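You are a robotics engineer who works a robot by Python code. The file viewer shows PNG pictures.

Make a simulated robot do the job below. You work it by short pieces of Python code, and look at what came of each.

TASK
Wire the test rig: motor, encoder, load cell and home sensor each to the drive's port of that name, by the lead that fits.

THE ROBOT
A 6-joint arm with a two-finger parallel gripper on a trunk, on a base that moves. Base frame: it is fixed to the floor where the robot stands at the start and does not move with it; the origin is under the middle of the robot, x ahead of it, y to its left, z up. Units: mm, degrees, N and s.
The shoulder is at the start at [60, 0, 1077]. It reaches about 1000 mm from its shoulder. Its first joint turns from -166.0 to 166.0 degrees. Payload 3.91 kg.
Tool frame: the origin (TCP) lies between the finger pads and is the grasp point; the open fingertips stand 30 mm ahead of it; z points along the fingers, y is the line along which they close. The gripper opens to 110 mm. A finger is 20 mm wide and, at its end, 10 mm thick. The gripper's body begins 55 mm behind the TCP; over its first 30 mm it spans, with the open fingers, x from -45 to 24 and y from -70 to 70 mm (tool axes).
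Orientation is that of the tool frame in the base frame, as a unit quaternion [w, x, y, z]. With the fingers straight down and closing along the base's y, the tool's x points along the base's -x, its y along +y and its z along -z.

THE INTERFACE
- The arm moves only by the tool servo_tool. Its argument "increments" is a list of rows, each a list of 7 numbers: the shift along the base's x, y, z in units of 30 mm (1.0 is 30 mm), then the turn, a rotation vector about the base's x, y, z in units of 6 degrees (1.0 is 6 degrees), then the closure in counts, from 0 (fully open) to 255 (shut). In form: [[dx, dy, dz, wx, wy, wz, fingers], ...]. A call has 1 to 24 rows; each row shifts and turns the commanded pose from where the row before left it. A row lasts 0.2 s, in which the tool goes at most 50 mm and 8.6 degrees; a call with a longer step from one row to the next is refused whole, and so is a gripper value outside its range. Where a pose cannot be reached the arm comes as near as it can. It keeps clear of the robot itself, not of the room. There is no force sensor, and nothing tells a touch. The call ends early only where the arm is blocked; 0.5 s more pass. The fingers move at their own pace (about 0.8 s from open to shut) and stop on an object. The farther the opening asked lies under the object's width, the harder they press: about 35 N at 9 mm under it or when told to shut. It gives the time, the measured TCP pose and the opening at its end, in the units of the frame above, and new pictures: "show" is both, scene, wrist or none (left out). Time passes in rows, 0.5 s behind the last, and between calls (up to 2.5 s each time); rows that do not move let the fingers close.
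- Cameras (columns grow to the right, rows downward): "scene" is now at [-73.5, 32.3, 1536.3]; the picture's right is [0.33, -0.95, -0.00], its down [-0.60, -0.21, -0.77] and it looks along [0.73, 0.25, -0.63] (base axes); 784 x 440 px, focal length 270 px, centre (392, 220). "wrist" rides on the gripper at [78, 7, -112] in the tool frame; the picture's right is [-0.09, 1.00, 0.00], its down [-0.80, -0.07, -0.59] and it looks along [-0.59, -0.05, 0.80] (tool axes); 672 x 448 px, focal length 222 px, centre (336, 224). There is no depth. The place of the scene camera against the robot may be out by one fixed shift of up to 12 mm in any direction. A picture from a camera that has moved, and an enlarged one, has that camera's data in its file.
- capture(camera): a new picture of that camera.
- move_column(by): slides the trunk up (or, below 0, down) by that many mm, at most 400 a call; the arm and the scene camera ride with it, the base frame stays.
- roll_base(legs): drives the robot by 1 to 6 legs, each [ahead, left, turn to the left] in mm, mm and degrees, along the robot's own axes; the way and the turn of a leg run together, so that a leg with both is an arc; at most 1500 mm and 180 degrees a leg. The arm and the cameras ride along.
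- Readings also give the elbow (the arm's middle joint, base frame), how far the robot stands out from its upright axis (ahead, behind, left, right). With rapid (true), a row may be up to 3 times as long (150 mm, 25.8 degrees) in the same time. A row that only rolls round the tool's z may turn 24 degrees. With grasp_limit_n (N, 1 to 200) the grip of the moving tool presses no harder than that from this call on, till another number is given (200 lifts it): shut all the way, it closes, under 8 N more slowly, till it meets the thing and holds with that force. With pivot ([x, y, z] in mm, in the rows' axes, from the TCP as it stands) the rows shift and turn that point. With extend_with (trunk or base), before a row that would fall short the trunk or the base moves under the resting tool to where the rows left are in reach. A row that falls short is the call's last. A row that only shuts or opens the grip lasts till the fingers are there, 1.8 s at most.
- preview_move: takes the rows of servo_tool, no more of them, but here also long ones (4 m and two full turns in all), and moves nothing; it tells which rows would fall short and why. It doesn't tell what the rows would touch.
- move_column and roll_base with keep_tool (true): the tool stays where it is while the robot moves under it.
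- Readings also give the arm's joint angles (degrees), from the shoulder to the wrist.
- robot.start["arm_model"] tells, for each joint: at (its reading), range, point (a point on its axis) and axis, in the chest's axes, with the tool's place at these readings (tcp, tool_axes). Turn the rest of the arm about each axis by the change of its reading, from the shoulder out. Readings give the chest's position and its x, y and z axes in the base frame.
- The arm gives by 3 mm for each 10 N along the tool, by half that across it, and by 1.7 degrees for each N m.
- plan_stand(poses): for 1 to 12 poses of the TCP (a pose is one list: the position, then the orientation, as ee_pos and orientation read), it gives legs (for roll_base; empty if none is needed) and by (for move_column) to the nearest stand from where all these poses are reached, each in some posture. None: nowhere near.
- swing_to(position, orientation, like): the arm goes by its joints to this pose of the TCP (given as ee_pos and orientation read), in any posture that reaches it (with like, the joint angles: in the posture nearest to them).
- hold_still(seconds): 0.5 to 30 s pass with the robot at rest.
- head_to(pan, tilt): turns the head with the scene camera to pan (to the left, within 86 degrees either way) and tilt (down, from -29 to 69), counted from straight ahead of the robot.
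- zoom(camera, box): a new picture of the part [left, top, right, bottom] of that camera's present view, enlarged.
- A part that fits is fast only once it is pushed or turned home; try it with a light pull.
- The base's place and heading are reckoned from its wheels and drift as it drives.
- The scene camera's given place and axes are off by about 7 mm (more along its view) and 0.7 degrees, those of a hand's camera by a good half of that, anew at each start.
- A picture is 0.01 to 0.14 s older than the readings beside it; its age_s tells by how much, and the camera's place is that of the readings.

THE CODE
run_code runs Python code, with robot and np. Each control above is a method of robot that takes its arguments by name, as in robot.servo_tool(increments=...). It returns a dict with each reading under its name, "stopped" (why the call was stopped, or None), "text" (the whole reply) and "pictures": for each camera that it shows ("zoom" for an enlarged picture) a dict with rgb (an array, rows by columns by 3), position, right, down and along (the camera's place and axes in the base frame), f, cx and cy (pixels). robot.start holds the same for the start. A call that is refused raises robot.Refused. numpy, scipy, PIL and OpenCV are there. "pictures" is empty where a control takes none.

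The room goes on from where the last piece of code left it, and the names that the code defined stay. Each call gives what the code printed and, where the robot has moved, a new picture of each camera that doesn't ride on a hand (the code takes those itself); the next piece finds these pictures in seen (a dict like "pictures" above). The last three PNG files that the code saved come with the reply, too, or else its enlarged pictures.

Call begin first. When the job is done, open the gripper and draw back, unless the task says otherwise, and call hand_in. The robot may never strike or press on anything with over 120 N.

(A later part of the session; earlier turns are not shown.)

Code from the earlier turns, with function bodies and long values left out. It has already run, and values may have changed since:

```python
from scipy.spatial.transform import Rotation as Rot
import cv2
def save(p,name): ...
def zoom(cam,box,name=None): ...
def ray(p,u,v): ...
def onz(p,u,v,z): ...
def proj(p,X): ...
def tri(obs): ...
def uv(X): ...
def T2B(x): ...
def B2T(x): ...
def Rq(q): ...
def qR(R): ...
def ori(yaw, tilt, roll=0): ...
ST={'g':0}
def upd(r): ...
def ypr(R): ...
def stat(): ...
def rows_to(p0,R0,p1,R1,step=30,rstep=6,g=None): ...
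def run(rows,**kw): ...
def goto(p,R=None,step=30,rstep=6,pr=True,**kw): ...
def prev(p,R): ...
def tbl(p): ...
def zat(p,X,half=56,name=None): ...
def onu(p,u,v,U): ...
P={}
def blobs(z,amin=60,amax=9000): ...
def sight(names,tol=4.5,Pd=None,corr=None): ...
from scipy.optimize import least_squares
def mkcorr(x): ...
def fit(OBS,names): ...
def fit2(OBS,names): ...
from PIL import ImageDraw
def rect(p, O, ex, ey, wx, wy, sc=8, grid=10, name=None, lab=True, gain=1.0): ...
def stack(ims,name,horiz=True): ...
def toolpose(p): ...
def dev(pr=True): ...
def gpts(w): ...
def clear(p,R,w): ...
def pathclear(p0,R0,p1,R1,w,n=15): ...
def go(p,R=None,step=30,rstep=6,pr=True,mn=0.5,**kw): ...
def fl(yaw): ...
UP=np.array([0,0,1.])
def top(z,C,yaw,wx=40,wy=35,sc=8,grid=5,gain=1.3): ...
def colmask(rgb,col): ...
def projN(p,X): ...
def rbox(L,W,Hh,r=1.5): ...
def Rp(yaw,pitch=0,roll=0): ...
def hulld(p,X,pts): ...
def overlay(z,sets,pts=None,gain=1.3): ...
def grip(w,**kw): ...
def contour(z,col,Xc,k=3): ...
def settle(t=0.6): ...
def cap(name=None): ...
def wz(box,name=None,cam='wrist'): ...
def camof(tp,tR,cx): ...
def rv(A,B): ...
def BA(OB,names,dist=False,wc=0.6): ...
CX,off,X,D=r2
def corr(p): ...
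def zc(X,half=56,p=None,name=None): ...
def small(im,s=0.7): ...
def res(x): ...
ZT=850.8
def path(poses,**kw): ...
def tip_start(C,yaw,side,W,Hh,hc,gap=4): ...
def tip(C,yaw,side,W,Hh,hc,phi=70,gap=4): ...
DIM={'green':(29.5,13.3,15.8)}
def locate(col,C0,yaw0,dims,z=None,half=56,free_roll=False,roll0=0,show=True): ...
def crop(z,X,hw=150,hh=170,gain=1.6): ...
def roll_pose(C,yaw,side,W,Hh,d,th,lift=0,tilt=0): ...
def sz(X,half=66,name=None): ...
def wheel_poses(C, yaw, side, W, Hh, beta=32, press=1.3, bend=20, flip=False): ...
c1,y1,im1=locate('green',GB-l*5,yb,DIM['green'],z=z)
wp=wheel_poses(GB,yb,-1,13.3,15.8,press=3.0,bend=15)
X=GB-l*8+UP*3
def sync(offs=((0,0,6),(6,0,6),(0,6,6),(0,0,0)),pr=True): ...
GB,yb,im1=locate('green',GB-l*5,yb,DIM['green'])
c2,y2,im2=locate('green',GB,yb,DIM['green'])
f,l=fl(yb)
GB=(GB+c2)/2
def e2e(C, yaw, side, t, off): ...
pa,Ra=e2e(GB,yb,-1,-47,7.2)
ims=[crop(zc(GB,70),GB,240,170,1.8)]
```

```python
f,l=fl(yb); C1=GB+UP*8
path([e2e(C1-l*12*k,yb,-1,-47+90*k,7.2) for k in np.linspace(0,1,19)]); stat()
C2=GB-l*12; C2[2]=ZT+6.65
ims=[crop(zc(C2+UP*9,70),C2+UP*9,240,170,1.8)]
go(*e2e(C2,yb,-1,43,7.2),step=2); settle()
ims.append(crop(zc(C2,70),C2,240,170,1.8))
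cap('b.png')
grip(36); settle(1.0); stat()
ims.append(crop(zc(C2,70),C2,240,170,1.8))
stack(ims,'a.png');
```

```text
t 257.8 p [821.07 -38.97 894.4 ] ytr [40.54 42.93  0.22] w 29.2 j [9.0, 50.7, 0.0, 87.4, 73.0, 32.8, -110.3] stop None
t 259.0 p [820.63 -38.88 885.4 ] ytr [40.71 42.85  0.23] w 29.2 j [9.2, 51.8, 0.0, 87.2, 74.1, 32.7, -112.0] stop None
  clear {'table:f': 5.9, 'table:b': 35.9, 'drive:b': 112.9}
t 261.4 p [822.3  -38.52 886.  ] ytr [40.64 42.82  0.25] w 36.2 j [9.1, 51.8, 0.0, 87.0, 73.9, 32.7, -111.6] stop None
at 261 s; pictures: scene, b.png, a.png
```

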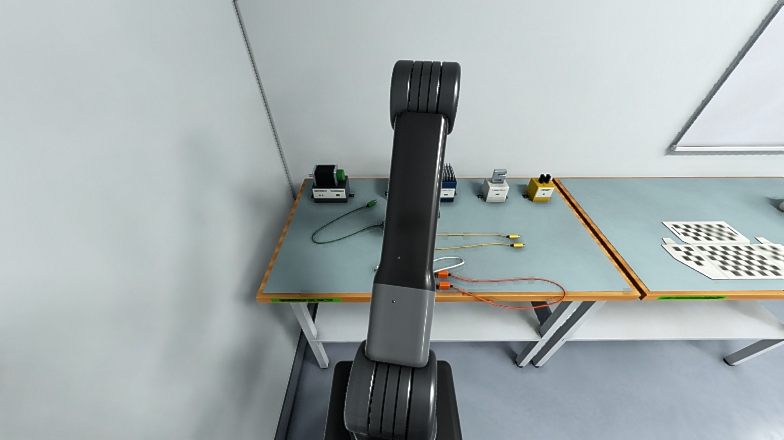

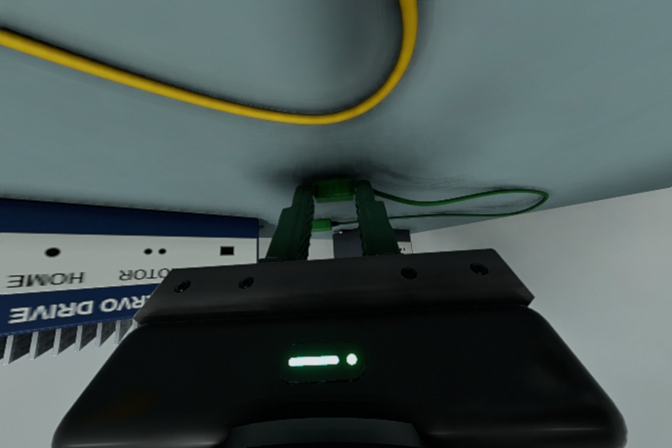

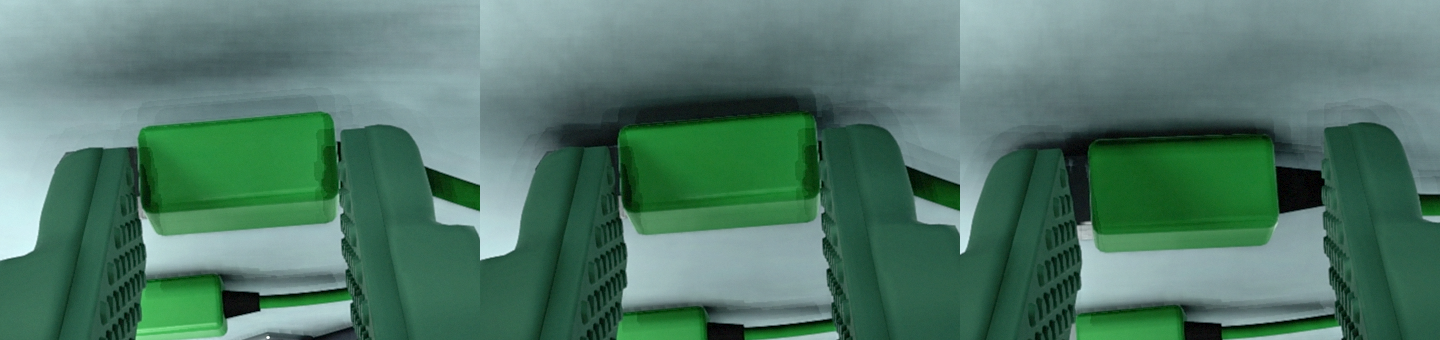

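```python
go(ST['cp']-ST['cR'][:,2]*15+UP*15,step=8,pr=False)
go([GB[0],GB[1],920],ori(yb,0),pr=False); grip(44); sync(); settle()
GB,yb,im1=locate('green',GB-l*3,yb,DIM['green']); im1.save('b.png')
def hook_pose(C,yaw,side,W,Hh,e,ph,th,gap,press):
    # plug rolls toward side*left by ph; hooking finger is on that side; tool leans the other way by th
    f,l=fl(yaw); d=l*side; piv=np.array([C[0],C[1],ZT])+d*W/2; a=np.radians(ph)
    c=piv+d*(Hh*np.sin(a)-e*np.cos(a))+UP*(Hh*np.cos(a)+e*np.sin(a)-press)
    R=ori(yaw,0,side*th)
    return c-R@[0,side*gap/2,30],R
grip(20.5); gap=ST['w']; print(gap)
HP=lambda ph,th=17,press=1.0: hook_pose(GB,yb,-1,13.3,15.8,3.5,ph,th,gap,press)
pa,Ra=HP(0); f,l=fl(yb); X=GB-l*5-f*8
go(pa+UP*18,Ra,pr=False); go(pa+UP*3,step=4,pr=False); settle()
ims=[crop(zc(X,56),X,170,210,1.8)]
go(pa,step=1); ims.append(crop(zc(X,56),X,170,210,1.8))
path([HP(a) for a in np.linspace(4,24,6)]); ims.append(crop(zc(X,56),X,170,210,1.8))
path([HP(a) for a in np.linspace(28,42,5)]); ims.append(crop(zc(X,56),X,170,210,1.8))
stack(ims,'a.png');
```

```text
sync [ 0.93 -0.78  1.73] [0.78 0.36 0.37] [ 0.02 -0.03 -0.29]
green at [851.99 -16.68] 858.7 yaw -56.7 roll 0.0 med 0.44
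20.9
t 276.5 p [865.5   -8.81 891.2 ] ytr [-56.32  -0.07 -16.57] w 20.9 j [-11.1, 63.5, 0.0, 57.9, -6.4, 74.0, 70.3] stop None
  clear {'table:f': 6.6, 'drive:b': 36.1, 'fins:b': 53.2}
at 280 s; pictures: scene, b.png, a.png
```

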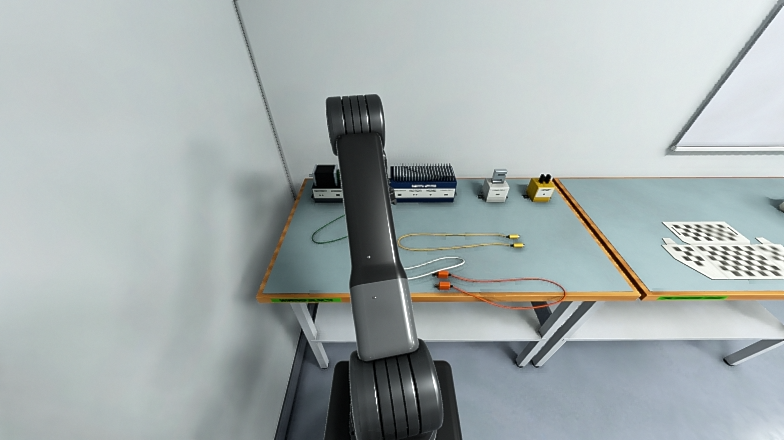

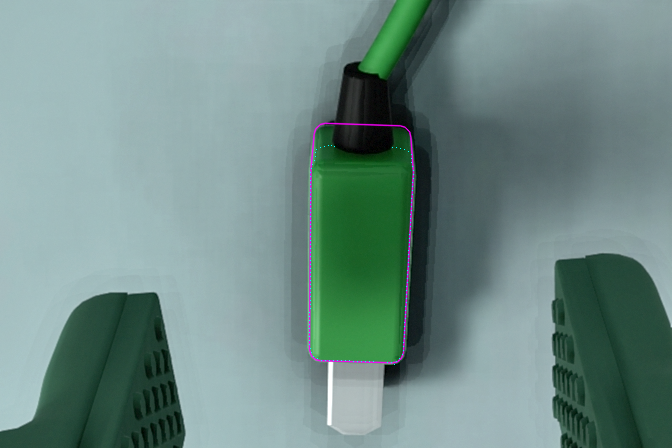

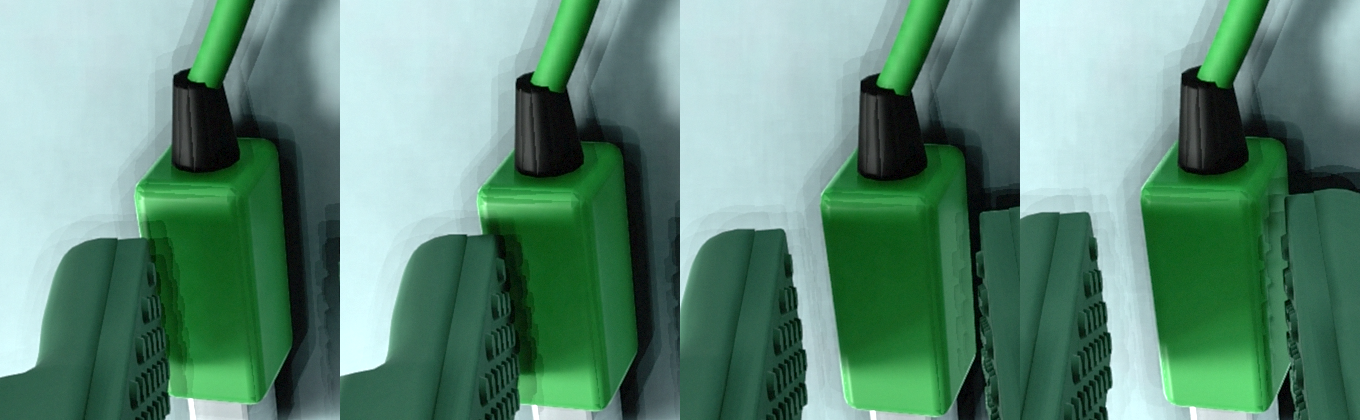

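```python
go(ST['cp']+UP*18,step=4,pr=False); grip(40)
go([GB[0],GB[1],910],ori(yb,0),pr=False); settle()
GB,yb,im1=locate('green',GB,yb,DIM['green'])
p=corr(cap()); u,v=proj(p,GB); box=[u-56,v-37.33,u+56,v+37.33]
def cen():
    z=wz(box); m=colmask(z['rgb'],'green'); m[:, :200]=0; m[:,470:]=0
    m=cv2.morphologyEx(m.astype(np.uint8),cv2.MORPH_OPEN,np.ones((45,45))); ys,xs=np.nonzero(m); return np.array([xs.mean(),ys.mean()])
b=ST['cp'].copy(); c0=cen(); dist=(GB-p['position'])@p['along']; f,l=fl(yb)
for d in [UP*-1,UP*-2,UP*-3,UP*-4,UP*-3,UP*-2,UP*0,l*1,l*2,l*3,l*2,l*0,f*1,f*2,f*0]:
    go(b+d,pr=False); c=cen(); settle(0.5); c2_=cen()
    ex=(proj(p,GB-d)-proj(p,GB))/p['f']*dist
    print(np.array([d@f,d@l,d[2]]),'exp',ex,'got',(c-c0)/1332.6*dist,(c2_-c0)/1332.6*dist,'ee',ST['p']-ST['cp'])
```

```text
green at [851.13 -17.94] 858.7 yaw -56.0 roll 0.0 med 0.32
[ 0.  0. -1.] exp [-0.01  0.45] got [-0.08  0.55] [-0.03  0.8 ] ee [-2.15 -1.15  0.6 ]
[ 0.  0. -2.] exp [-0.01  0.89] got [-0.04  1.2 ] [-0.05  1.39] ee [-0.13  0.32  0.4 ]
[ 0.  0. -3.] exp [-0.02  1.35] got [0.13 1.75] [0.06 1.74] ee [-1.44  0.58 -0.2 ]
[ 0.  0. -4.] exp [-0.02  1.81] got [-0.52  2.27] [-0.48  2.3 ] ee [-0.93  1.57 -0.3 ]
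[ 0.  0. -3.] exp [-0.02  1.35] got [0.01 1.62] [-0.1   1.71] ee [-0.29  0.45 -1.  ]
[ 0.  0. -2.] exp [-0.01  0.89] got [-0.17  1.28] [-0.11  1.28] ee [-2.38  1.17  0.8 ]
[0. 0. 0.] exp [0. 0.] got [ 0.46 -0.27] [ 0.37 -0.34] ee [-1.57 -0.08  0.  ]
[-0.  1.  0.] exp [-0.99  0.08] got [-1.05  0.24] [-1.06  0.25] ee [-1.58  0.75 -1.4 ]
[-0.  2.  0.] exp [-1.99  0.17] got [-2.03  0.39] [-2.03  0.47] ee [-1.55  0.66 -0.2 ]
[0. 3. 0.] exp [-2.98  0.25] got [-2.97  0.07] [-2.94  0.08] ee [-1.88 -0.4   1.  ]
[-0.  2.  0.] exp [-1.99  0.17] got [-1.51 -0.17] [-1.56 -0.19] ee [-1.21 -1.36  0.6 ]
[0. 0. 0.] exp [0. 0.] got [-0.2  -0.42] [-0.23 -0.41] ee [-0.6   0.69  0.6 ]
[ 1. -0.  0.] exp [-0.1  -0.92] got [ 0.24 -1.08] [ 0.27 -1.17] ee [-1.41 -0.44  1.  ]
[ 2. -0.  0.] exp [-0.2  -1.84] got [-0.2  -1.79] [-0.21 -1.92] ee [-1.41 -0.04 -0.6 ]
[0. 0. 0.] exp [0. 0.] got [0.45 0.19] [0.47 0.15] ee [-1.85 -0.11  0.2 ]
at 299 s; pictures: scene, 744_zoom.png, 746_zoom.png, 748_zoom.png
```

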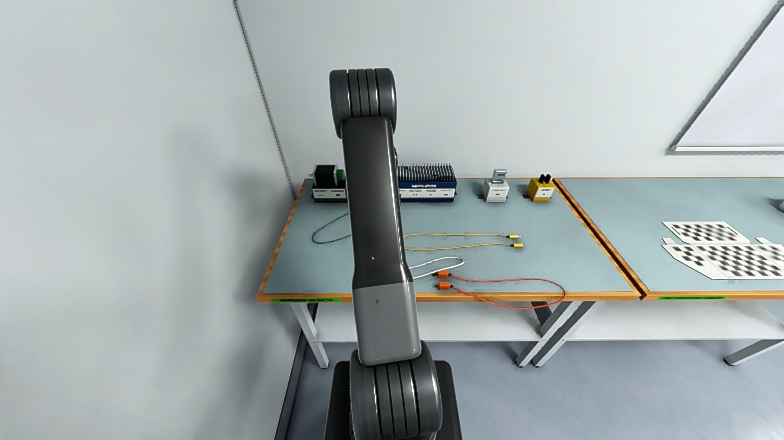

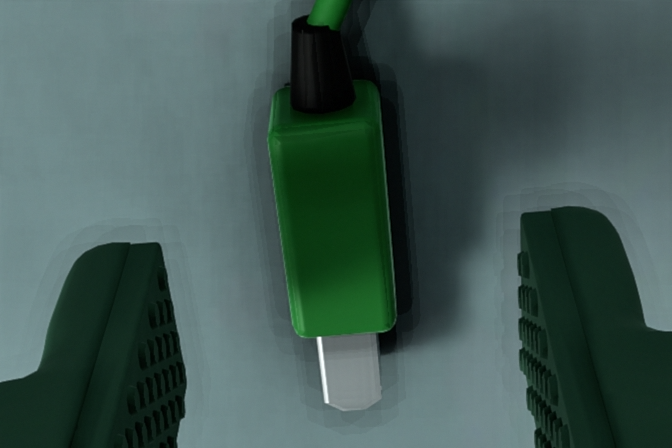

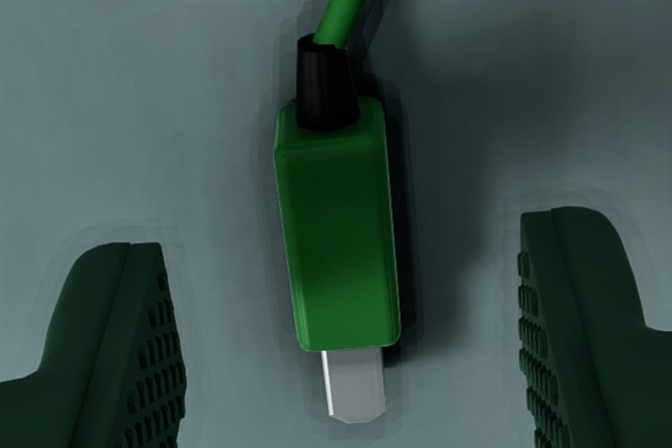

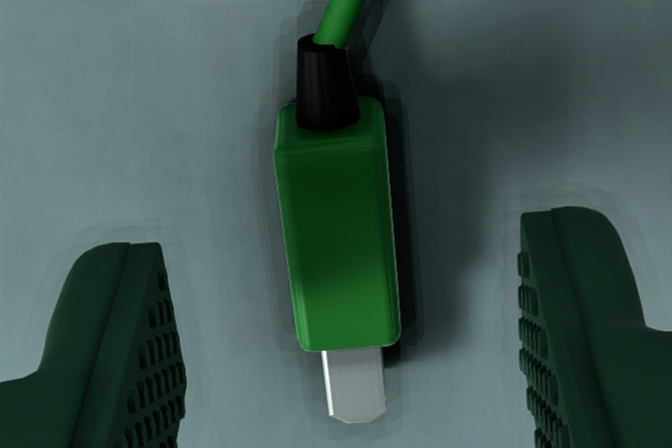

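```python
ST['cp']=ST['cp']+[-1.4,0.3,0]; settle()
GB,yb,im1=locate('green',GB,yb,DIM['green'])
grip(21); gap=ST['w']; print(gap)
HP=lambda ph,th=12,press=1.5: hook_pose(GB,yb,-1,13.3,15.8,4.5,ph,th,gap,press)
pa,Ra=HP(0); f,l=fl(yb); X=GB-l*5-f*8
go(pa+UP*18,Ra,pr=False); go(pa+UP*4,step=4,pr=False); settle()
ims=[crop(zc(X,56),X,170,170,1.8)]
go(pa,step=1); ims.append(crop(zc(X,56),X,170,170,1.8))
for a0,a1 in [(0,5),(5,10),(10,16),(16,24),(24,32),(32,40)]:
    path([HP(a) for a in np.linspace(a0,a1,4)[1:]]); ims.append(crop(zc(X,56),X,170,170,1.8)); print(a1,ST['p']-ST['cp'],ST['w'])
stack([stack(ims[:4],'a.png'),stack(ims[4:],'a.png')],'a.png',False);
```

```text
green at [851.9  -20.34] 858.7 yaw -56.1 roll 0.0 med 0.44
20.8
t 304.8 p [863.08 -13.26 892.  ] ytr [-55.98  -0.11 -11.53] w 20.7 j [-10.1, 61.2, 0.0, 61.6, -4.9, 67.8, 68.6] stop None
  clear {'table:f': 8.7, 'drive:b': 33.9, 'fins:b': 51.1}
5 [ 0.08 -0.65  1.69] 20.7
10 [ 1.02 -1.32  0.48] 20.7
16 [-0.44  0.97  0.79] 20.7
24 [0.82 1.1  0.35] 20.8
32 [0.77 0.03 0.73] 20.8
40 [-0.1  -0.25  2.02] 21.1
at 310 s; pictures: scene, a.png
```

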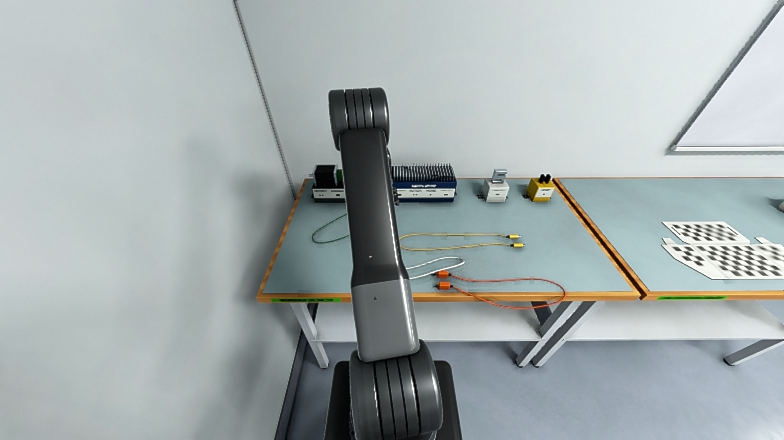

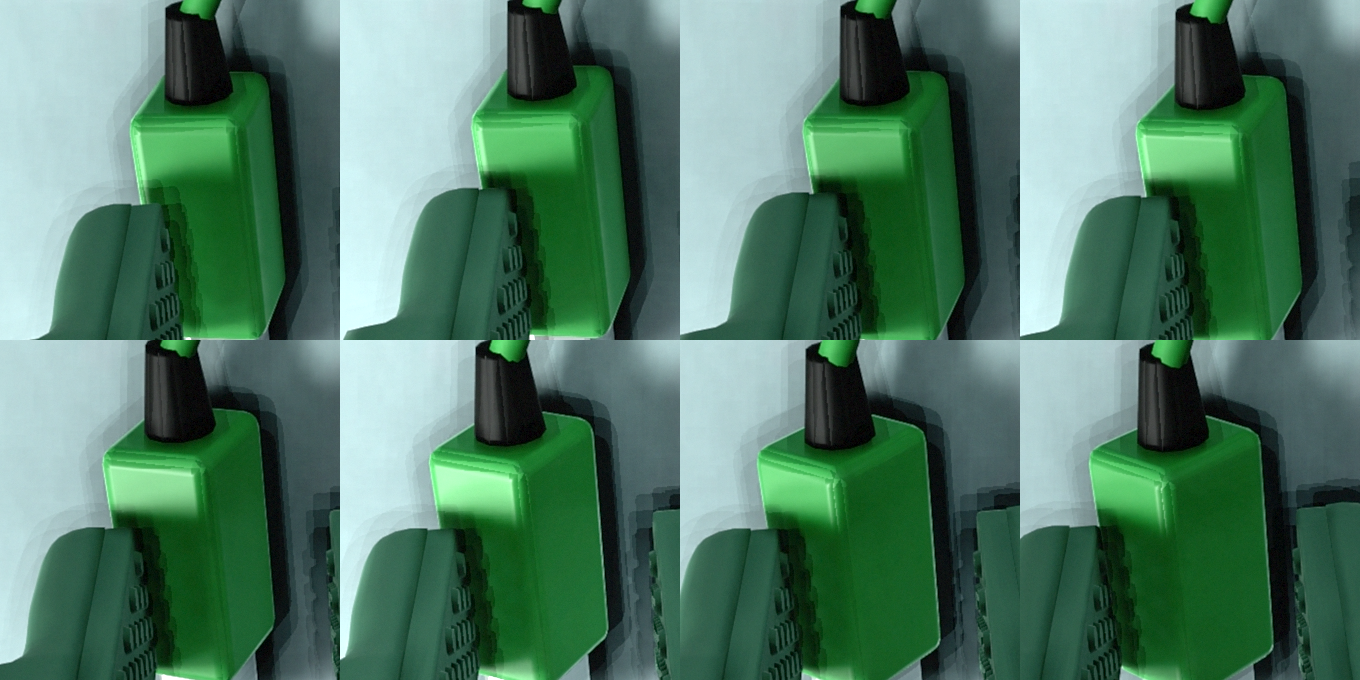

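```python
ims=[]; X=GB-l*8-f*8
for a0,a1,th in [(40,46,13),(46,52,14),(52,57,15)]:
    path([HP(a,th) for a in np.linspace(a0,a1,4)[1:]]); ims.append(crop(zc(X,56),X,200,190,1.8)); print(a1,ST['p']-ST['cp'],ST['w'])
stack(ims,'a.png');
```

```text
46 [ 1.04 -0.62  1.  ] 21.1
52 [ 0.53  0.18 -0.47] 20.8
57 [0.94 0.53 0.33] 20.8
at 313 s; pictures: scene, a.png
```

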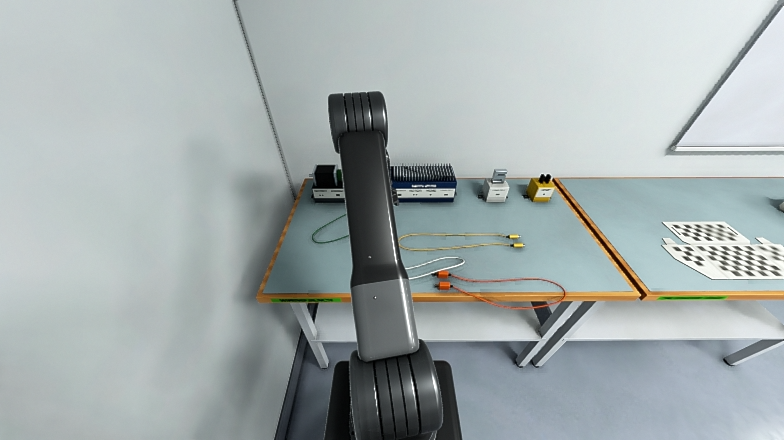

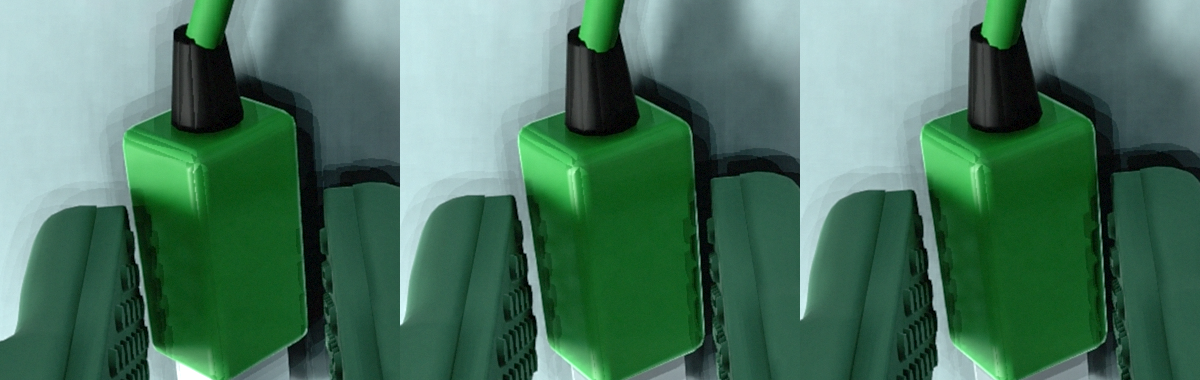

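```python
def inhand(col,dims,z,x0,show=True):
    # free fit of the plug in the tool frame: x=[pos(3), yaw, pitch, roll] in a level tool frame
    pass
ims=[]
grip(0,grasp_limit_n=4); settle(1.0); stat(); ims.append(crop(zc(X,56),X,200,190,1.8))
settle(2.0); stat(); ims.append(crop(zc(X,56),X,200,190,1.8))
stack(ims,'a.png');
```

```text
t 315.0 p [852.61 -20.47 887.6 ] ytr [-55.9   -0.29 -14.83] w 17.9 j [-10.0, 61.7, 0.0, 62.3, -6.1, 69.6, 69.1] stop None
t 317.0 p [852.61 -20.47 887.6 ] ytr [-55.91  -0.19 -14.7 ] w 17.9 j [-10.0, 61.7, 0.0, 62.3, -6.1, 69.6, 69.1] stop None
at 317 s; pictures: scene, a.png
```

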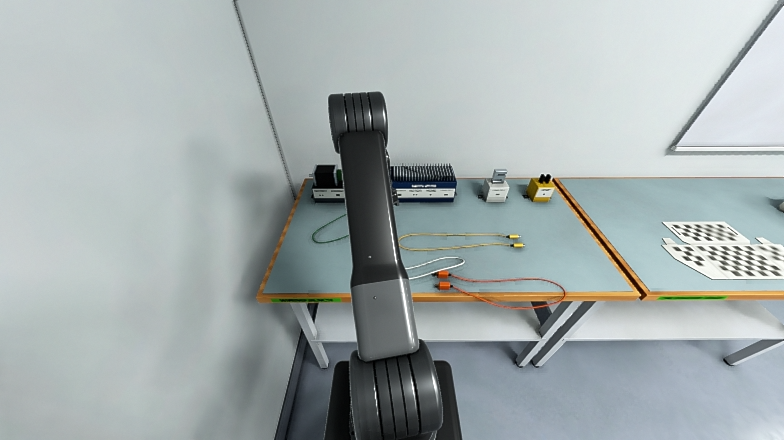

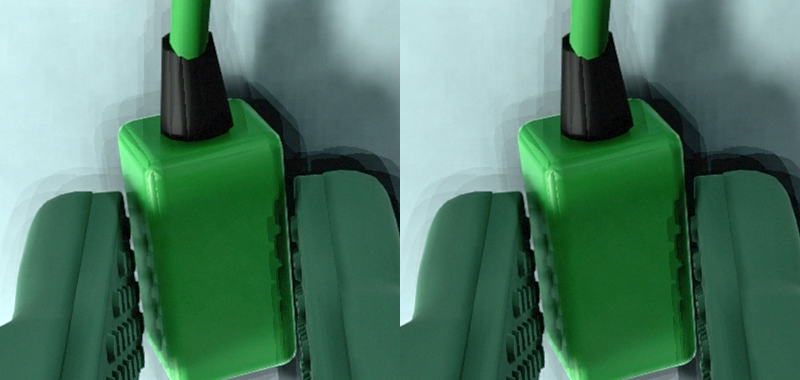

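```python
def tipc(): return ST['cp']+ST['cR'][:,2]*30
def gotip(q,R,**kw): return go(np.array(q)-R[:,2]*30,R,**kw)
q=tipc(); print(q-[0,0,ZT]); q=q-l*3
ims=[]
gotip([q[0],q[1],ZT+10],ori(yb,0),rstep=2,step=1); ims.append(crop(zc(X-l*4,56),X-l*4,200,190,1.8))
gotip([q[0],q[1],ZT+5],ori(yb,0),step=1); ims.append(crop(zc(X-l*4,56),X-l*4,200,190,1.8))
gotip([q[0],q[1],ZT+2.2],ori(yb,0),step=1); ims.append(crop(zc(X-l*4,56),X-l*4,200,190,1.8))
stack(ims,'a.png');
```

```text
[845.76 -24.47   8.19]
t 319.9 p [842.84 -27.08 889.9 ] ytr [-56.02  -0.07   0.45] w 17.9 j [-7.4, 55.4, 0.0, 73.6, 0.4, 50.5, 63.3] stop None
  clear {'table:f': 4.1, 'drive:b': 34.5, 'fins:b': 51.1}
t 321.9 p [841.63 -26.53 885.4 ] ytr [-55.9   -0.17   0.32] w 15.9 j [-7.4, 55.9, 0.0, 73.7, 0.4, 50.1, 63.3] stop None
  clear {'table:f': 5.8, 'drive:b': 46.4, 'fins:b': 55.8}
t 322.6 p [844.   -27.72 883.5 ] ytr [-55.9   -0.19   0.43] w 16.0 j [-7.4, 56.0, 0.0, 73.6, 0.4, 50.0, 63.3] stop None
  clear {'table:f': 3.0, 'drive:b': 45.1, 'fins:b': 55.8}
at 323 s; pictures: scene, a.png
```

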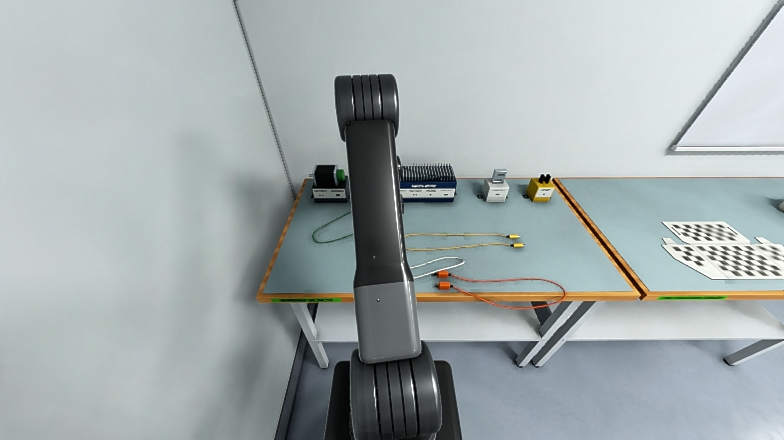

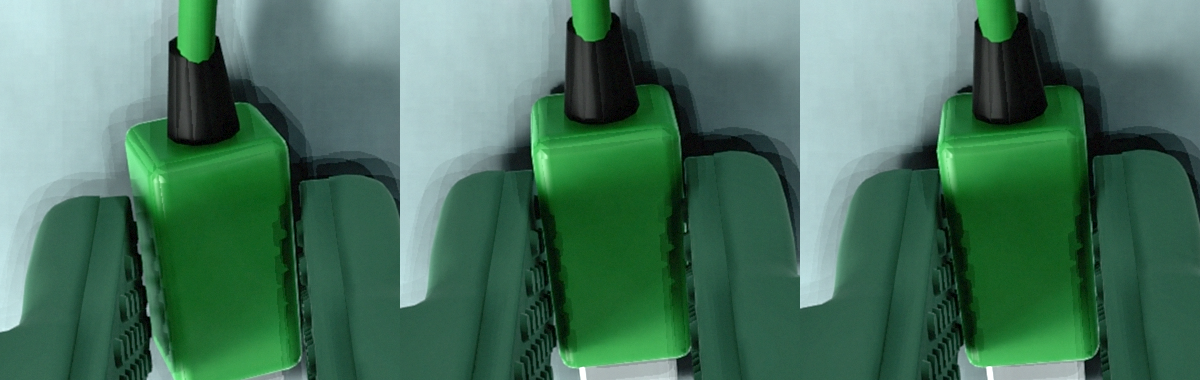

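```python
ims=[]; q=tipc(); Xc=np.array([q[0],q[1],ZT+6.6])-f*4
def snap(): ims.append(crop(zc(Xc,56),Xc,170,220,1.8))
grip(19.0); settle(0.5); stat(); snap()
path([(np.array([q[0],q[1],ZT+1.6+10*np.sin(np.radians(t))])-f*t/18*1.5-ori(yb,t)[:,2]*30,ori(yb,t)) for t in np.linspace(3,18,6)]); snap()
grip(0,grasp_limit_n=4); settle(0.6); stat(); snap()
stack(ims,'a.png');
```

```text
t 324.3 p [842.98 -27.06 882.6 ] ytr [-55.79  -0.04   0.23] w 18.8 j [-7.5, 56.1, 0.0, 73.7, 0.3, 49.9, 63.5] stop None
t 328.0 p [836.99 -17.15 883.5 ] ytr [-55.97  18.03   0.24] w 15.3 j [-13.8, 54.5, 0.0, 85.5, -28.8, 36.9, 92.7] stop None
at 328 s; pictures: scene, a.png
```

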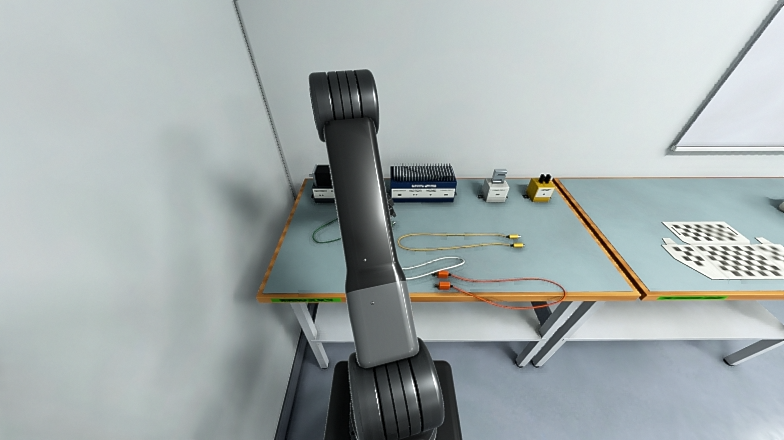

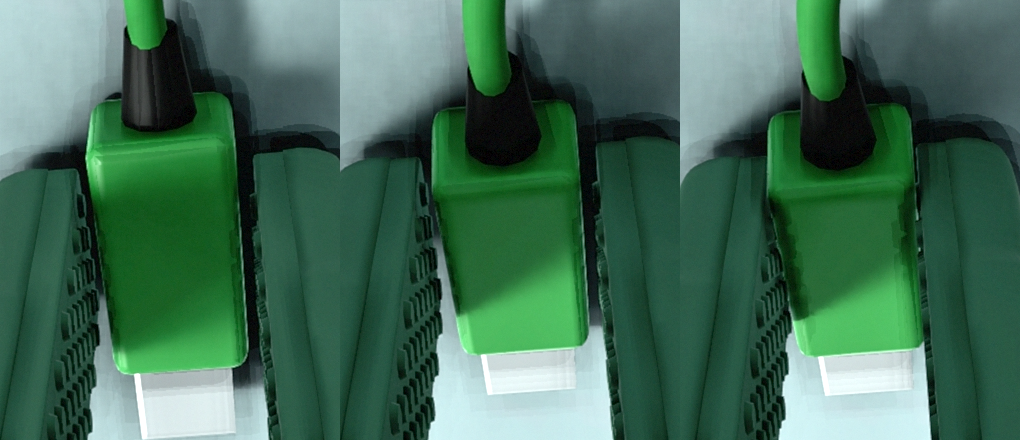

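```python
grip(0,grasp_limit_n=35); settle(0.5); stat()
zin=zc(Xc,56)
def tongue(L,tl,tw,th,tap=2.0):
    return np.array([[L/2+a,sy*(tw/2-i),sz*(th/2-i)] for a,i in [(0,0),(tl-tap,0),(tl,min(tap,th/2-0.7))] for sy in(1,-1) for sz in(1,-1)])
FLAT={'green':(29.5,15.8,13.3)}
TNG={'green':tongue(29.5,13,12,8)}
c=contour(zin,'green',Xc); B=rbox(*FLAT['green'])
for free in (0,1,2):
    def pose(x): return np.array([x[0],x[1],ZT+6.65+(x[3] if free else 0)]),Rp(x[2],x[4] if free>1 else 0,0)
    s=least_squares(lambda x:hulld(zin,B@pose(x)[1].T+pose(x)[0],c)+0.5,[Xc[0],Xc[1],yb,0,0],loss='cauchy',f_scale=1.5)
    Cw,Rw=pose(s.x); print(s.x,np.median(abs(s.fun)),'tool',zin['tR'].T@(Cw-zin['tp']),ypr(zin['tR']))
    if free==0: im0=overlay(zin,[B@Rw.T+Cw,TNG['green']@Rw.T+Cw],c,1.8); C0,R0=Cw,Rw
stack([im0,overlay(zin,[B@Rw.T+Cw,TNG['green']@Rw.T+Cw],c,1.8)],'a.png');
```

```text
t 329.1 p [836.92 -17.73 883.7 ] ytr [-55.88  18.05   0.11] w 14.8 j [-13.7, 54.5, 0.0, 85.5, -28.7, 37.0, 92.6] stop None
[842.11 -25.74 -55.85   0.     0.  ] 0.7325727199406913 tool [-0.95 -0.28 28.14] [-55.94  18.     0.01]
[848.38 -35.58 -54.56  -9.02   0.  ] 0.6422571776137431 tool [-9.26 -0.59 40.32] [-55.94  18.     0.01]
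[847.76 -34.46 -55.07  -5.02 -15.43] 0.58108478144689 tool [-9.29 -0.48 36.13] [-55.94  18.     0.01]
at 329 s; pictures: scene, a.png
```

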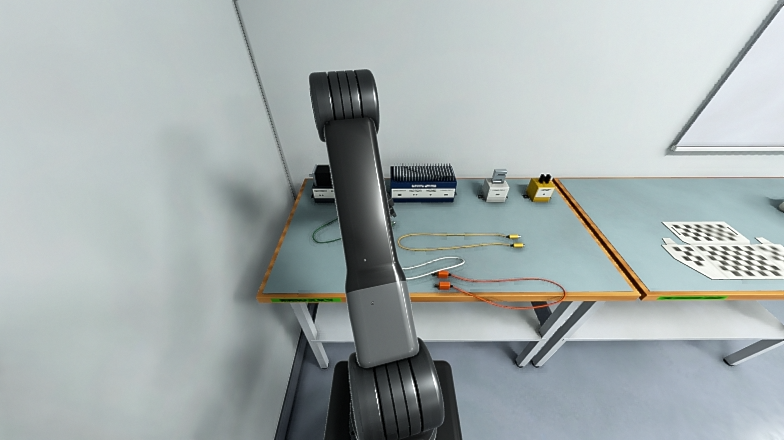

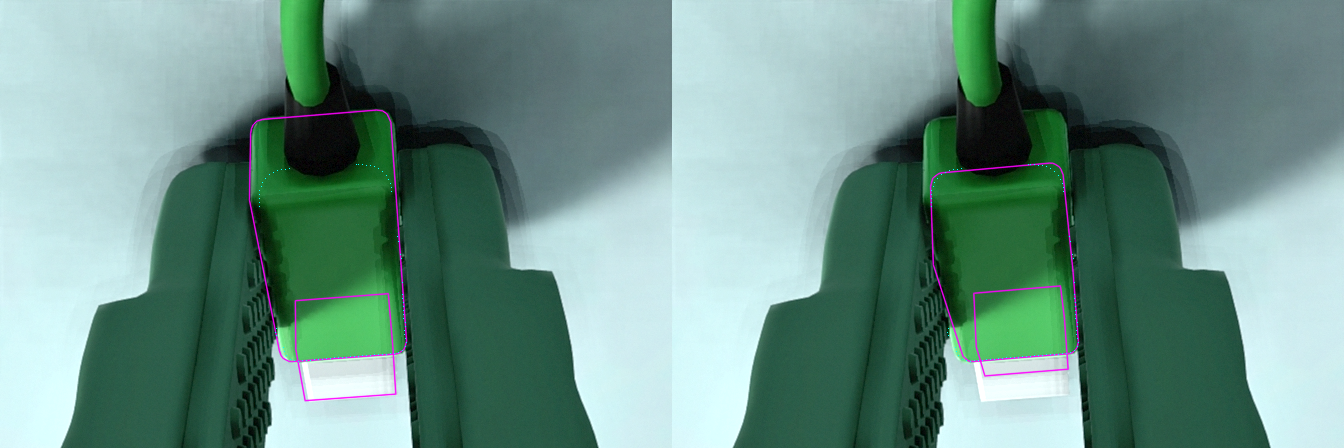

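```python
HOLD={}
def sethold(z,Cw,Rw,col,tipx):
    HOLD.update(c=z['tR'].T@(Cw-z['tp']),R=z['tR'].T@Rw,col=col,tipx=tipx)
    HOLD['c'][1]*=0.5
def toolfor(tip,yaw=0.55,pitch=0,roll=0):
    Rw=Rp(yaw,pitch,roll); R=Rw@HOLD['R'].T; Cw=np.array(tip,float)-Rw[:,0]*HOLD['tipx']
    return Cw-R@HOLD['c'],R
sethold(zin,C0,Rp(ypr(zin['tR'])[0]),'green',29.5/2+13)
NF=fl(0.55)[0]; NL=fl(0.55)[1]
def portfix(names,apply=True,tol=3.0):
    o=sight(names,tol=tol,corr=corr)
    if not o: print('no ports seen'); return None
    zs={n:corr(z) for n,(z,u,v) in o.items()}
    def res(d):
        out=[]
        for n,(z,u,v) in o.items(): out+=list((proj(zs[n],P[n]-d)-[u+.5,v+.5])/0.6)
        return np.array(out+list(d/0.8))
    s=least_squares(res,np.zeros(3),loss='soft_l1'); z=list(zs.values())[0]; tp=z['tp']+s.x; er=rv(z['tR'],ST['cR'])
    print('portfix',list(o),'d',s.x,'true-cmd',tp-ST['cp'],er,'res',s.fun[:-3]*0.6)
    if apply: ST['cp']=tp; ST['cR']=z['tR'].copy()
    return tp
def view(port,name='a.png',shape=None,gain=1.6,truecmd=True):
    p=corr(cap()); z=zc(port-NF*8,56,p)
    if truecmd: z['position'],C=camof(ST['cp'],z['tR'],CX); z['tp']=ST['cp'].copy()
    Rw=z['tR']@HOLD['R']; Cw=z['tp']+z['tR']@HOLD['c']; col=HOLD['col']
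    sets=[rbox(*FLAT[col])@Rw.T+Cw]+[T@Rw.T+Cw for T in (TNG[col] if isinstance(TNG[col],list) else [TNG[col]])]
    im=overlay(z,sets,None,gain); d=ImageDraw.Draw(im); u,v=proj(z,port); d.line([(u-5,v),(u+5,v)],fill=(255,0,0)); d.line([(u,v-5),(u,v+5)],fill=(255,0,0))
    if name: im.save(name)
    return z,im
go(ST['cp']+UP*35,step=8,pr=False)
pt,Rt=toolfor(P['d_enc']-NF*45); go(pt,Rt,step=12,rstep=5)
pt,Rt=toolfor(P['d_enc']-NF*16); go(pt,Rt,step=8); settle()
portfix(['d_enc','d_mA','d_mB','d_home','d_lc','m_enc'])
go(*toolfor(P['d_enc']-NF*16),pr=False); settle()
portfix(['d_enc','d_mA','d_mB','d_home','d_lc','m_enc'])
view(P['d_enc']); cap('b.png');
```

```text
t 333.3 p [894.83 -68.89 916.4 ] ytr [ 0.87 17.8   0.37] w 14.8 j [-3.3, 52.9, 0.0, 75.7, -0.9, 33.4, 3.3] stop None
t 334.5 p [923.99 -69.38 916.5 ] ytr [ 0.85 17.87  0.23] w 14.8 j [-3.2, 55.7, 0.0, 69.5, -0.9, 36.8, 3.3] stop None
portfix ['d_mA', 'd_mB', 'd_home', 'd_lc', 'm_enc'] d [ 0.3  -0.54 -0.37] true-cmd [ 0.57 -1.71 -0.45] [0.3  0.13 0.2 ] res [-0.41 -0.11 -0.2   0.08 -0.07  0.22  0.87  0.65  0.08 -2.19]
portfix ['d_enc', 'd_mA', 'd_mB', 'd_home', 'd_lc'] d [-0.58 -0.21 -0.52] true-cmd [-0.41 -0.36 -0.59] [0.24 0.05 0.24] res [ 0.13  0.05 -0.05  0.02 -0.03  0.13 -0.25 -0.08  0.16 -0.18]
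at 336 s; pictures: scene, a.png, b.png
```

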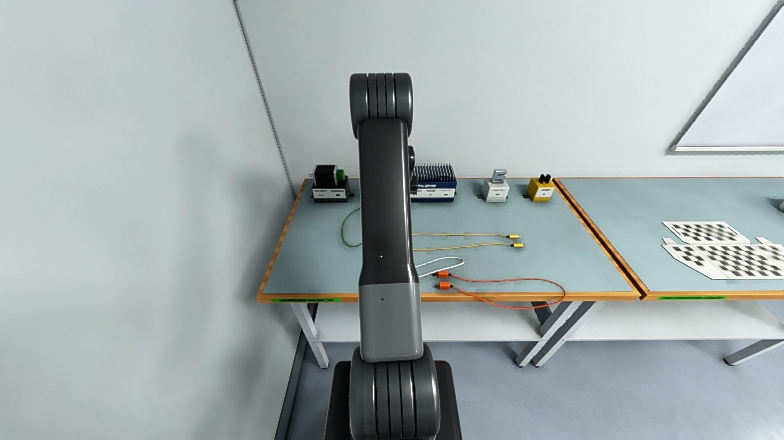

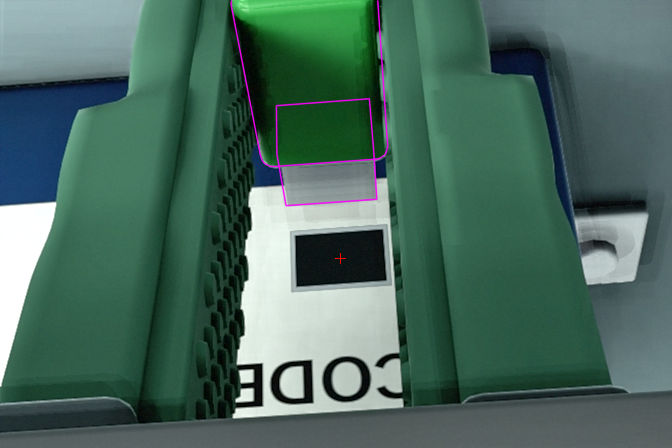

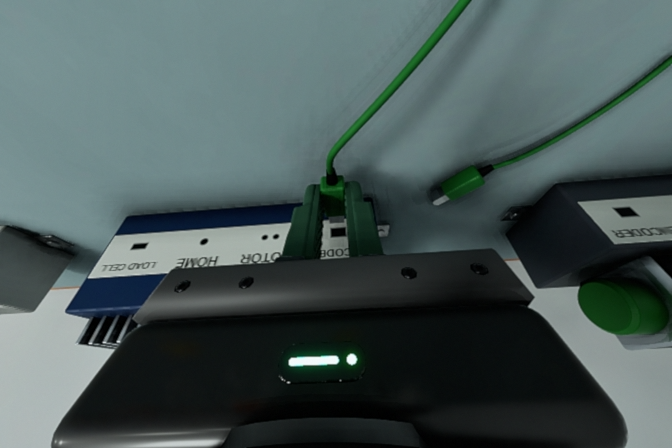

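```python
PORT=P['d_enc'].copy(); DN=['d_enc','d_mA','d_mB','d_home','d_lc']
def at(depth,dl=0,dz=0,**kw):
    kw.setdefault('step',2); kw.setdefault('pr',False)
    return go(*toolfor(PORT+NF*depth+NL*dl+UP*dz),**kw)
at(-2.5); settle(); portfix(DN[1:]); at(-2); settle(); portfix(DN[1:],apply=False)
z,im1=view(PORT,None)
at(3,step=1); settle(0.5); portfix(DN[1:],apply=False)
z,im2=view(PORT,None)
stack([im1,im2],'a.png');
```

```text
portfix ['d_mA', 'd_mB', 'd_home', 'd_lc'] d [-0.33  0.39  0.31] true-cmd [-0.18  0.44  0.67] [-0.27 -0.31 -0.22] res [ 0.03  0.21  0.16  0.24 -0.12 -0.1  -0.04 -0.4 ]
portfix ['d_mA', 'd_mB', 'd_home', 'd_lc'] d [ 0.37  0.22 -0.5 ] true-cmd [ 0.73  0.38 -0.24] [-0.28  0.29  0.2 ] res [ 0.04 -0.05  0.02  0.01 -0.23  0.    0.18  0.02]
portfix ['d_mA', 'd_mB', 'd_home', 'd_lc'] d [ 0.18 -0.08  0.15] true-cmd [ 0.32  0.15 -0.18] [-0.25  0.38  0.18] res [-0.02 -0.24  0.06 -0.11 -0.17  0.04  0.12  0.37]
at 342 s; pictures: scene, a.png
```

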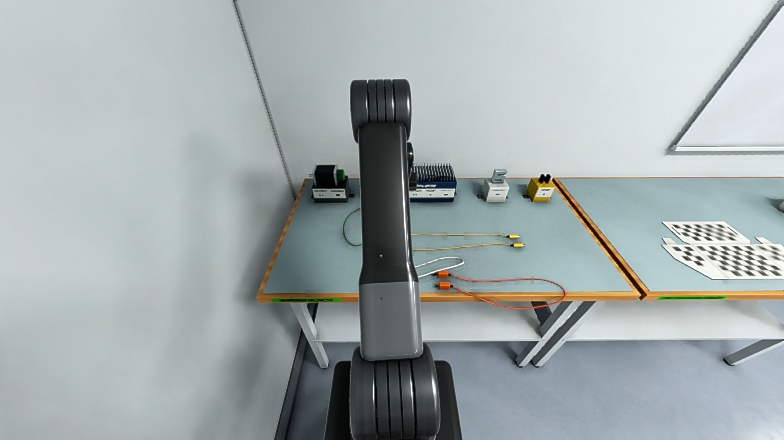

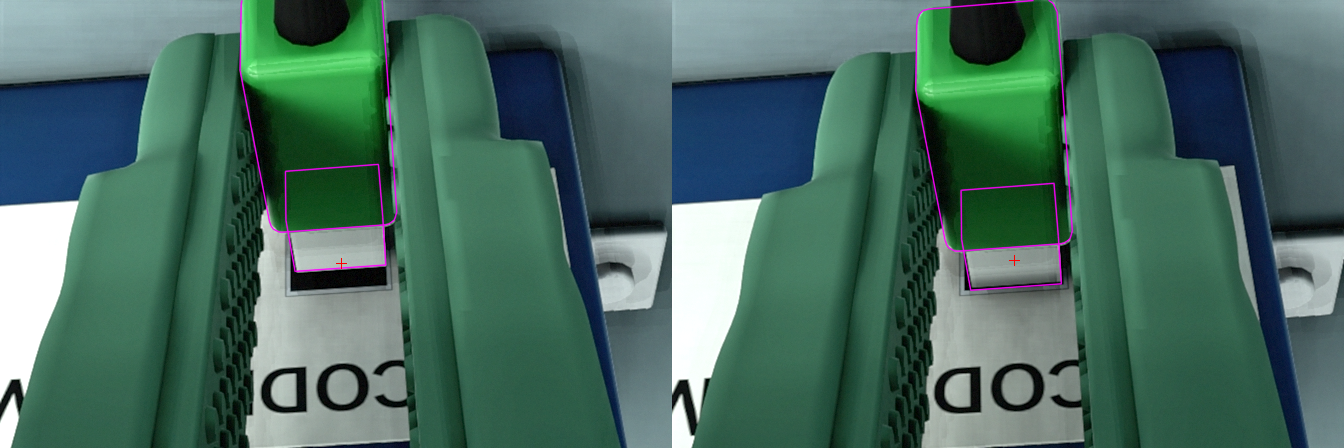

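```python
ims=[]
for dep in (8,12,14,15.5):
    at(dep,step=1); settle(0.5); print(dep,ST['w'],end=' '); tp=portfix(DN[1:],apply=False,tol=4)
    cp=ST['cp']; ST['cp']=tp; z,im=view(PORT,None); ST['cp']=cp; ims.append(im.crop((170,0,510,448)))
stack(ims,'a.png');
```

```text
8 14.8 portfix ['d_mA', 'd_mB', 'd_home', 'd_lc'] d [-0.74 -0.01 -0.6 ] true-cmd [-0.93 -0.01 -0.01] [-0.29  0.63  0.33] res [-0.02  0.48  0.13  0.38 -0.09 -0.29 -0.02 -0.93]
12 14.8 portfix ['d_mA', 'd_mB', 'd_home', 'd_lc'] d [-1.2  -0.24 -0.17] true-cmd [-2.43 -0.1   0.14] [-0.2   0.83  0.18] res [-0.02 -0.33  0.08 -0.29 -0.16  0.1   0.07  0.61]
14 14.8 portfix ['d_mA', 'd_mB', 'd_home', 'd_lc'] d [-1.06  0.08 -0.05] true-cmd [-2.28 -0.01  0.07] [-0.26  0.7   0.37] res [-0.06  0.59  0.17  0.46  0.02 -0.36 -0.12 -1.11]
15.5 14.8 portfix ['d_mA', 'd_mB', 'd_home', 'd_lc'] d [-0.88 -0.16  0.1 ] true-cmd [-1.89 -0.02  0.34] [-0.16  0.98  0.28] res [-0.06 -0.23  0.07 -0.12  0.03 -0.   -0.05  0.39]
at 348 s; pictures: scene, a.png
```

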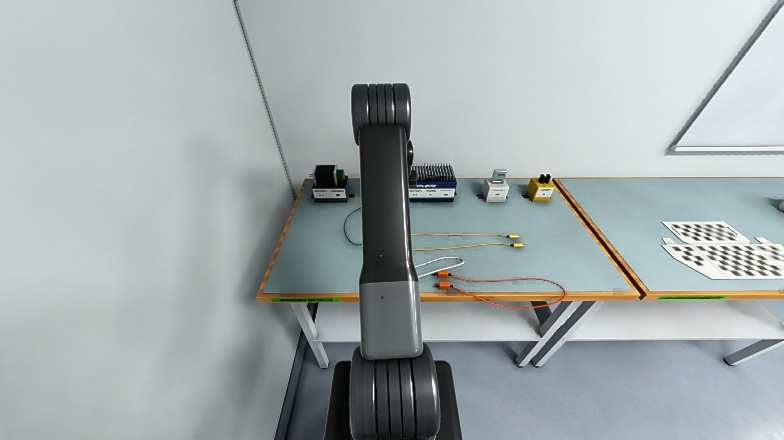

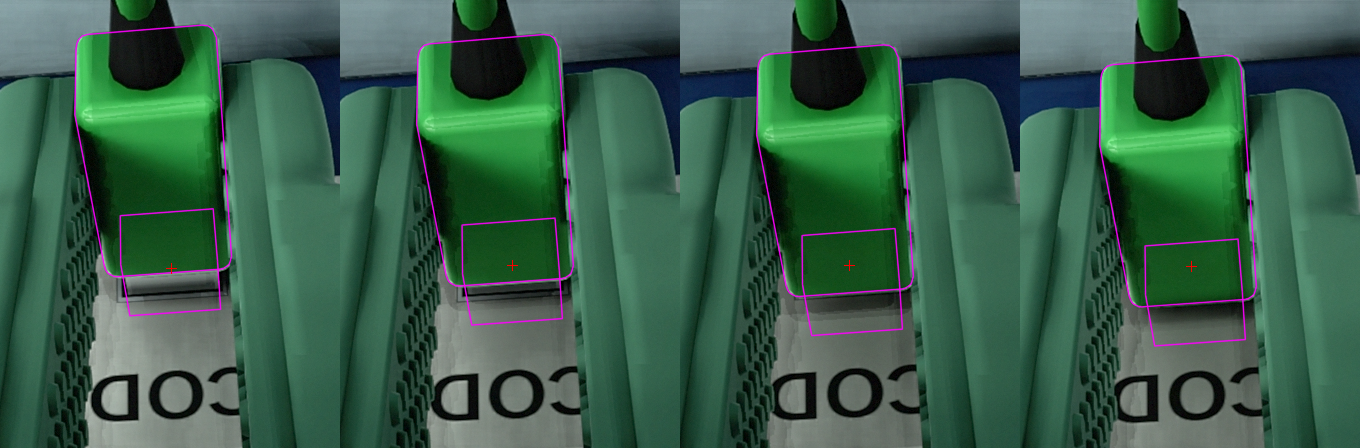

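```python
def depth_now(names,lab=''):
    o=sight(names,tol=5,corr=corr); zs={n:corr(z) for n,(z,u,v) in o.items()}
    def res(d):
        out=[]
        for n,(z,u,v) in o.items(): out+=list((proj(zs[n],P[n]-d)-[u+.5,v+.5])/0.6)
        return np.array(out+list(d/1.5))
    s=least_squares(res,np.zeros(3),loss='soft_l1'); z=list(zs.values())[0]; tp=z['tp']+s.x
    Rw=z['tR']@HOLD['R']; tipw=tp+z['tR']@HOLD['c']+Rw[:,0]*HOLD['tipx']; e=tipw-PORT
    print(lab,'tip depth %.2f lat %.2f up %.2f'%(e@NF,e@NL,e[2]),'pitch %.2f'%np.degrees(np.arcsin(Rw[2,0])),'n',len(o),'w',ST['w']); return tp,e@NF
for dep in (17,18.5):
    at(dep,step=1); settle(0.5); tp,d=depth_now(DN[1:],dep)
cp=ST['cp']; ST['cp']=tp; z,im1=view(PORT,None); ST['cp']=cp
for dep in (15.5,14,12.7):
    at(dep,step=1); settle(0.5); tp,d=depth_now(DN[1:],dep)
cp=ST['cp']; ST['cp']=tp; z,im2=view(PORT,None); ST['cp']=cp
stack([im1,im2],'a.png');
```

```text
Traceback (most recent call last):
  File "code46", line 12, in <module>
    at(dep,step=1); settle(0.5); tp,d=depth_now(DN[1:],dep)
    ~~^^^^^^^^^^^^
  File "code44", line 5, in at
    return go(*toolfor(PORT+NF*depth+NL*dl+UP*dz),**kw)
  File "code16", line 38, in go
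    if min(c.values())<mn or min([v for k,v in c.items() if k.endswith(':b')]+[99])<min(5,mn+5): raise RuntimeError('clearance '+str(c))
                                                                                                 ^^^^^^^^^^^^^^^^^^^^^^^^^^^^^^^^^^^^^^^
RuntimeError: clearance {'drive:f': -0.1, 'fins:f': 9.9, 'fins:b': 12.8}
at 348 s; pictures: none, as the robot has not moved
```

```python
for dep in (17,18.5):
    at(dep,step=1,mn=-4); settle(0.5); tp,d=depth_now(DN[1:],dep)
cp=ST['cp']; ST['cp']=tp; z,im1=view(PORT,None); ST['cp']=cp
for dep in (15.5,14,12.7):
    at(dep,step=1,mn=-4); settle(0.5); tp,d=depth_now(DN[1:],dep)
cp=ST['cp']; ST['cp']=tp; z,im2=view(PORT,None); ST['cp']=cp
stack([im1,im2],'a.png');
```

```text
17 tip depth 13.26 lat 0.09 up -0.31 pitch -1.06 n 4 w 14.8
18.5 tip depth 13.72 lat -0.09 up -0.68 pitch -1.22 n 4 w 14.8
15.5 tip depth 13.93 lat -0.16 up -0.65 pitch -0.75 n 4 w 14.8
14 tip depth 13.54 lat -0.03 up -0.67 pitch -0.53 n 4 w 14.8
12.7 tip depth 13.59 lat -0.06 up -0.73 pitch -0.37 n 4 w 14.8
at 353 s; pictures: scene, a.png
```

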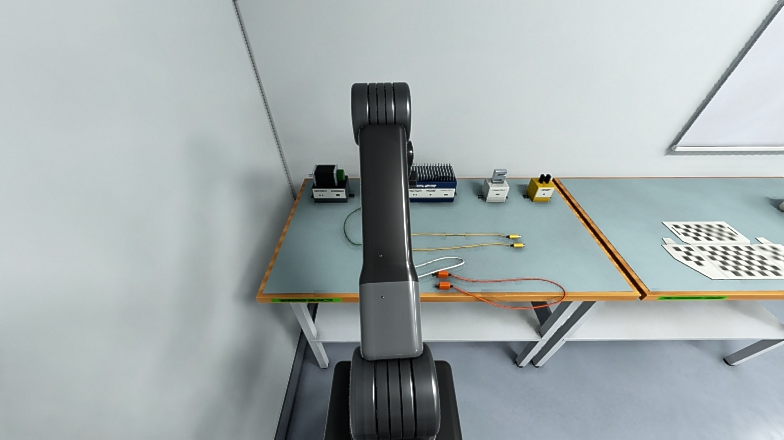

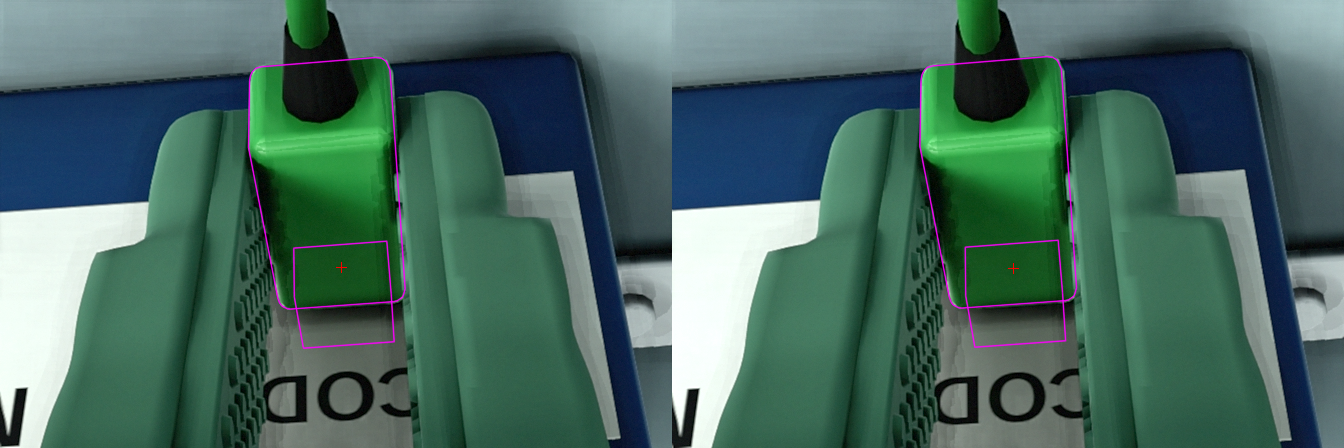

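```python
at(14.2,step=1,mn=-4); grip(30); settle(0.5)
go(ST['cp']-NF*8+UP*10,step=4,pr=False,mn=-4); go(ST['cp']-NF*25+UP*35,step=10,pr=False); grip(60)
go([915,-30,985],ori(-35,12),pr=False); settle()
portfix(DN[1:]+['m_enc'])
zc(PORT-NF*10,56,name='a.png')
go([850,60,1000],ori(0,10),pr=False); settle(); p=corr(cap('b.png'))
```

```text
portfix ['d_mA', 'd_mB'] d [ 1.1  -0.11  0.7 ] true-cmd [1.53 0.43 0.54] [0.   0.36 0.21] res [-0.08  0.08  0.12  0.01]
at 363 s; pictures: scene, a.png, b.png
```

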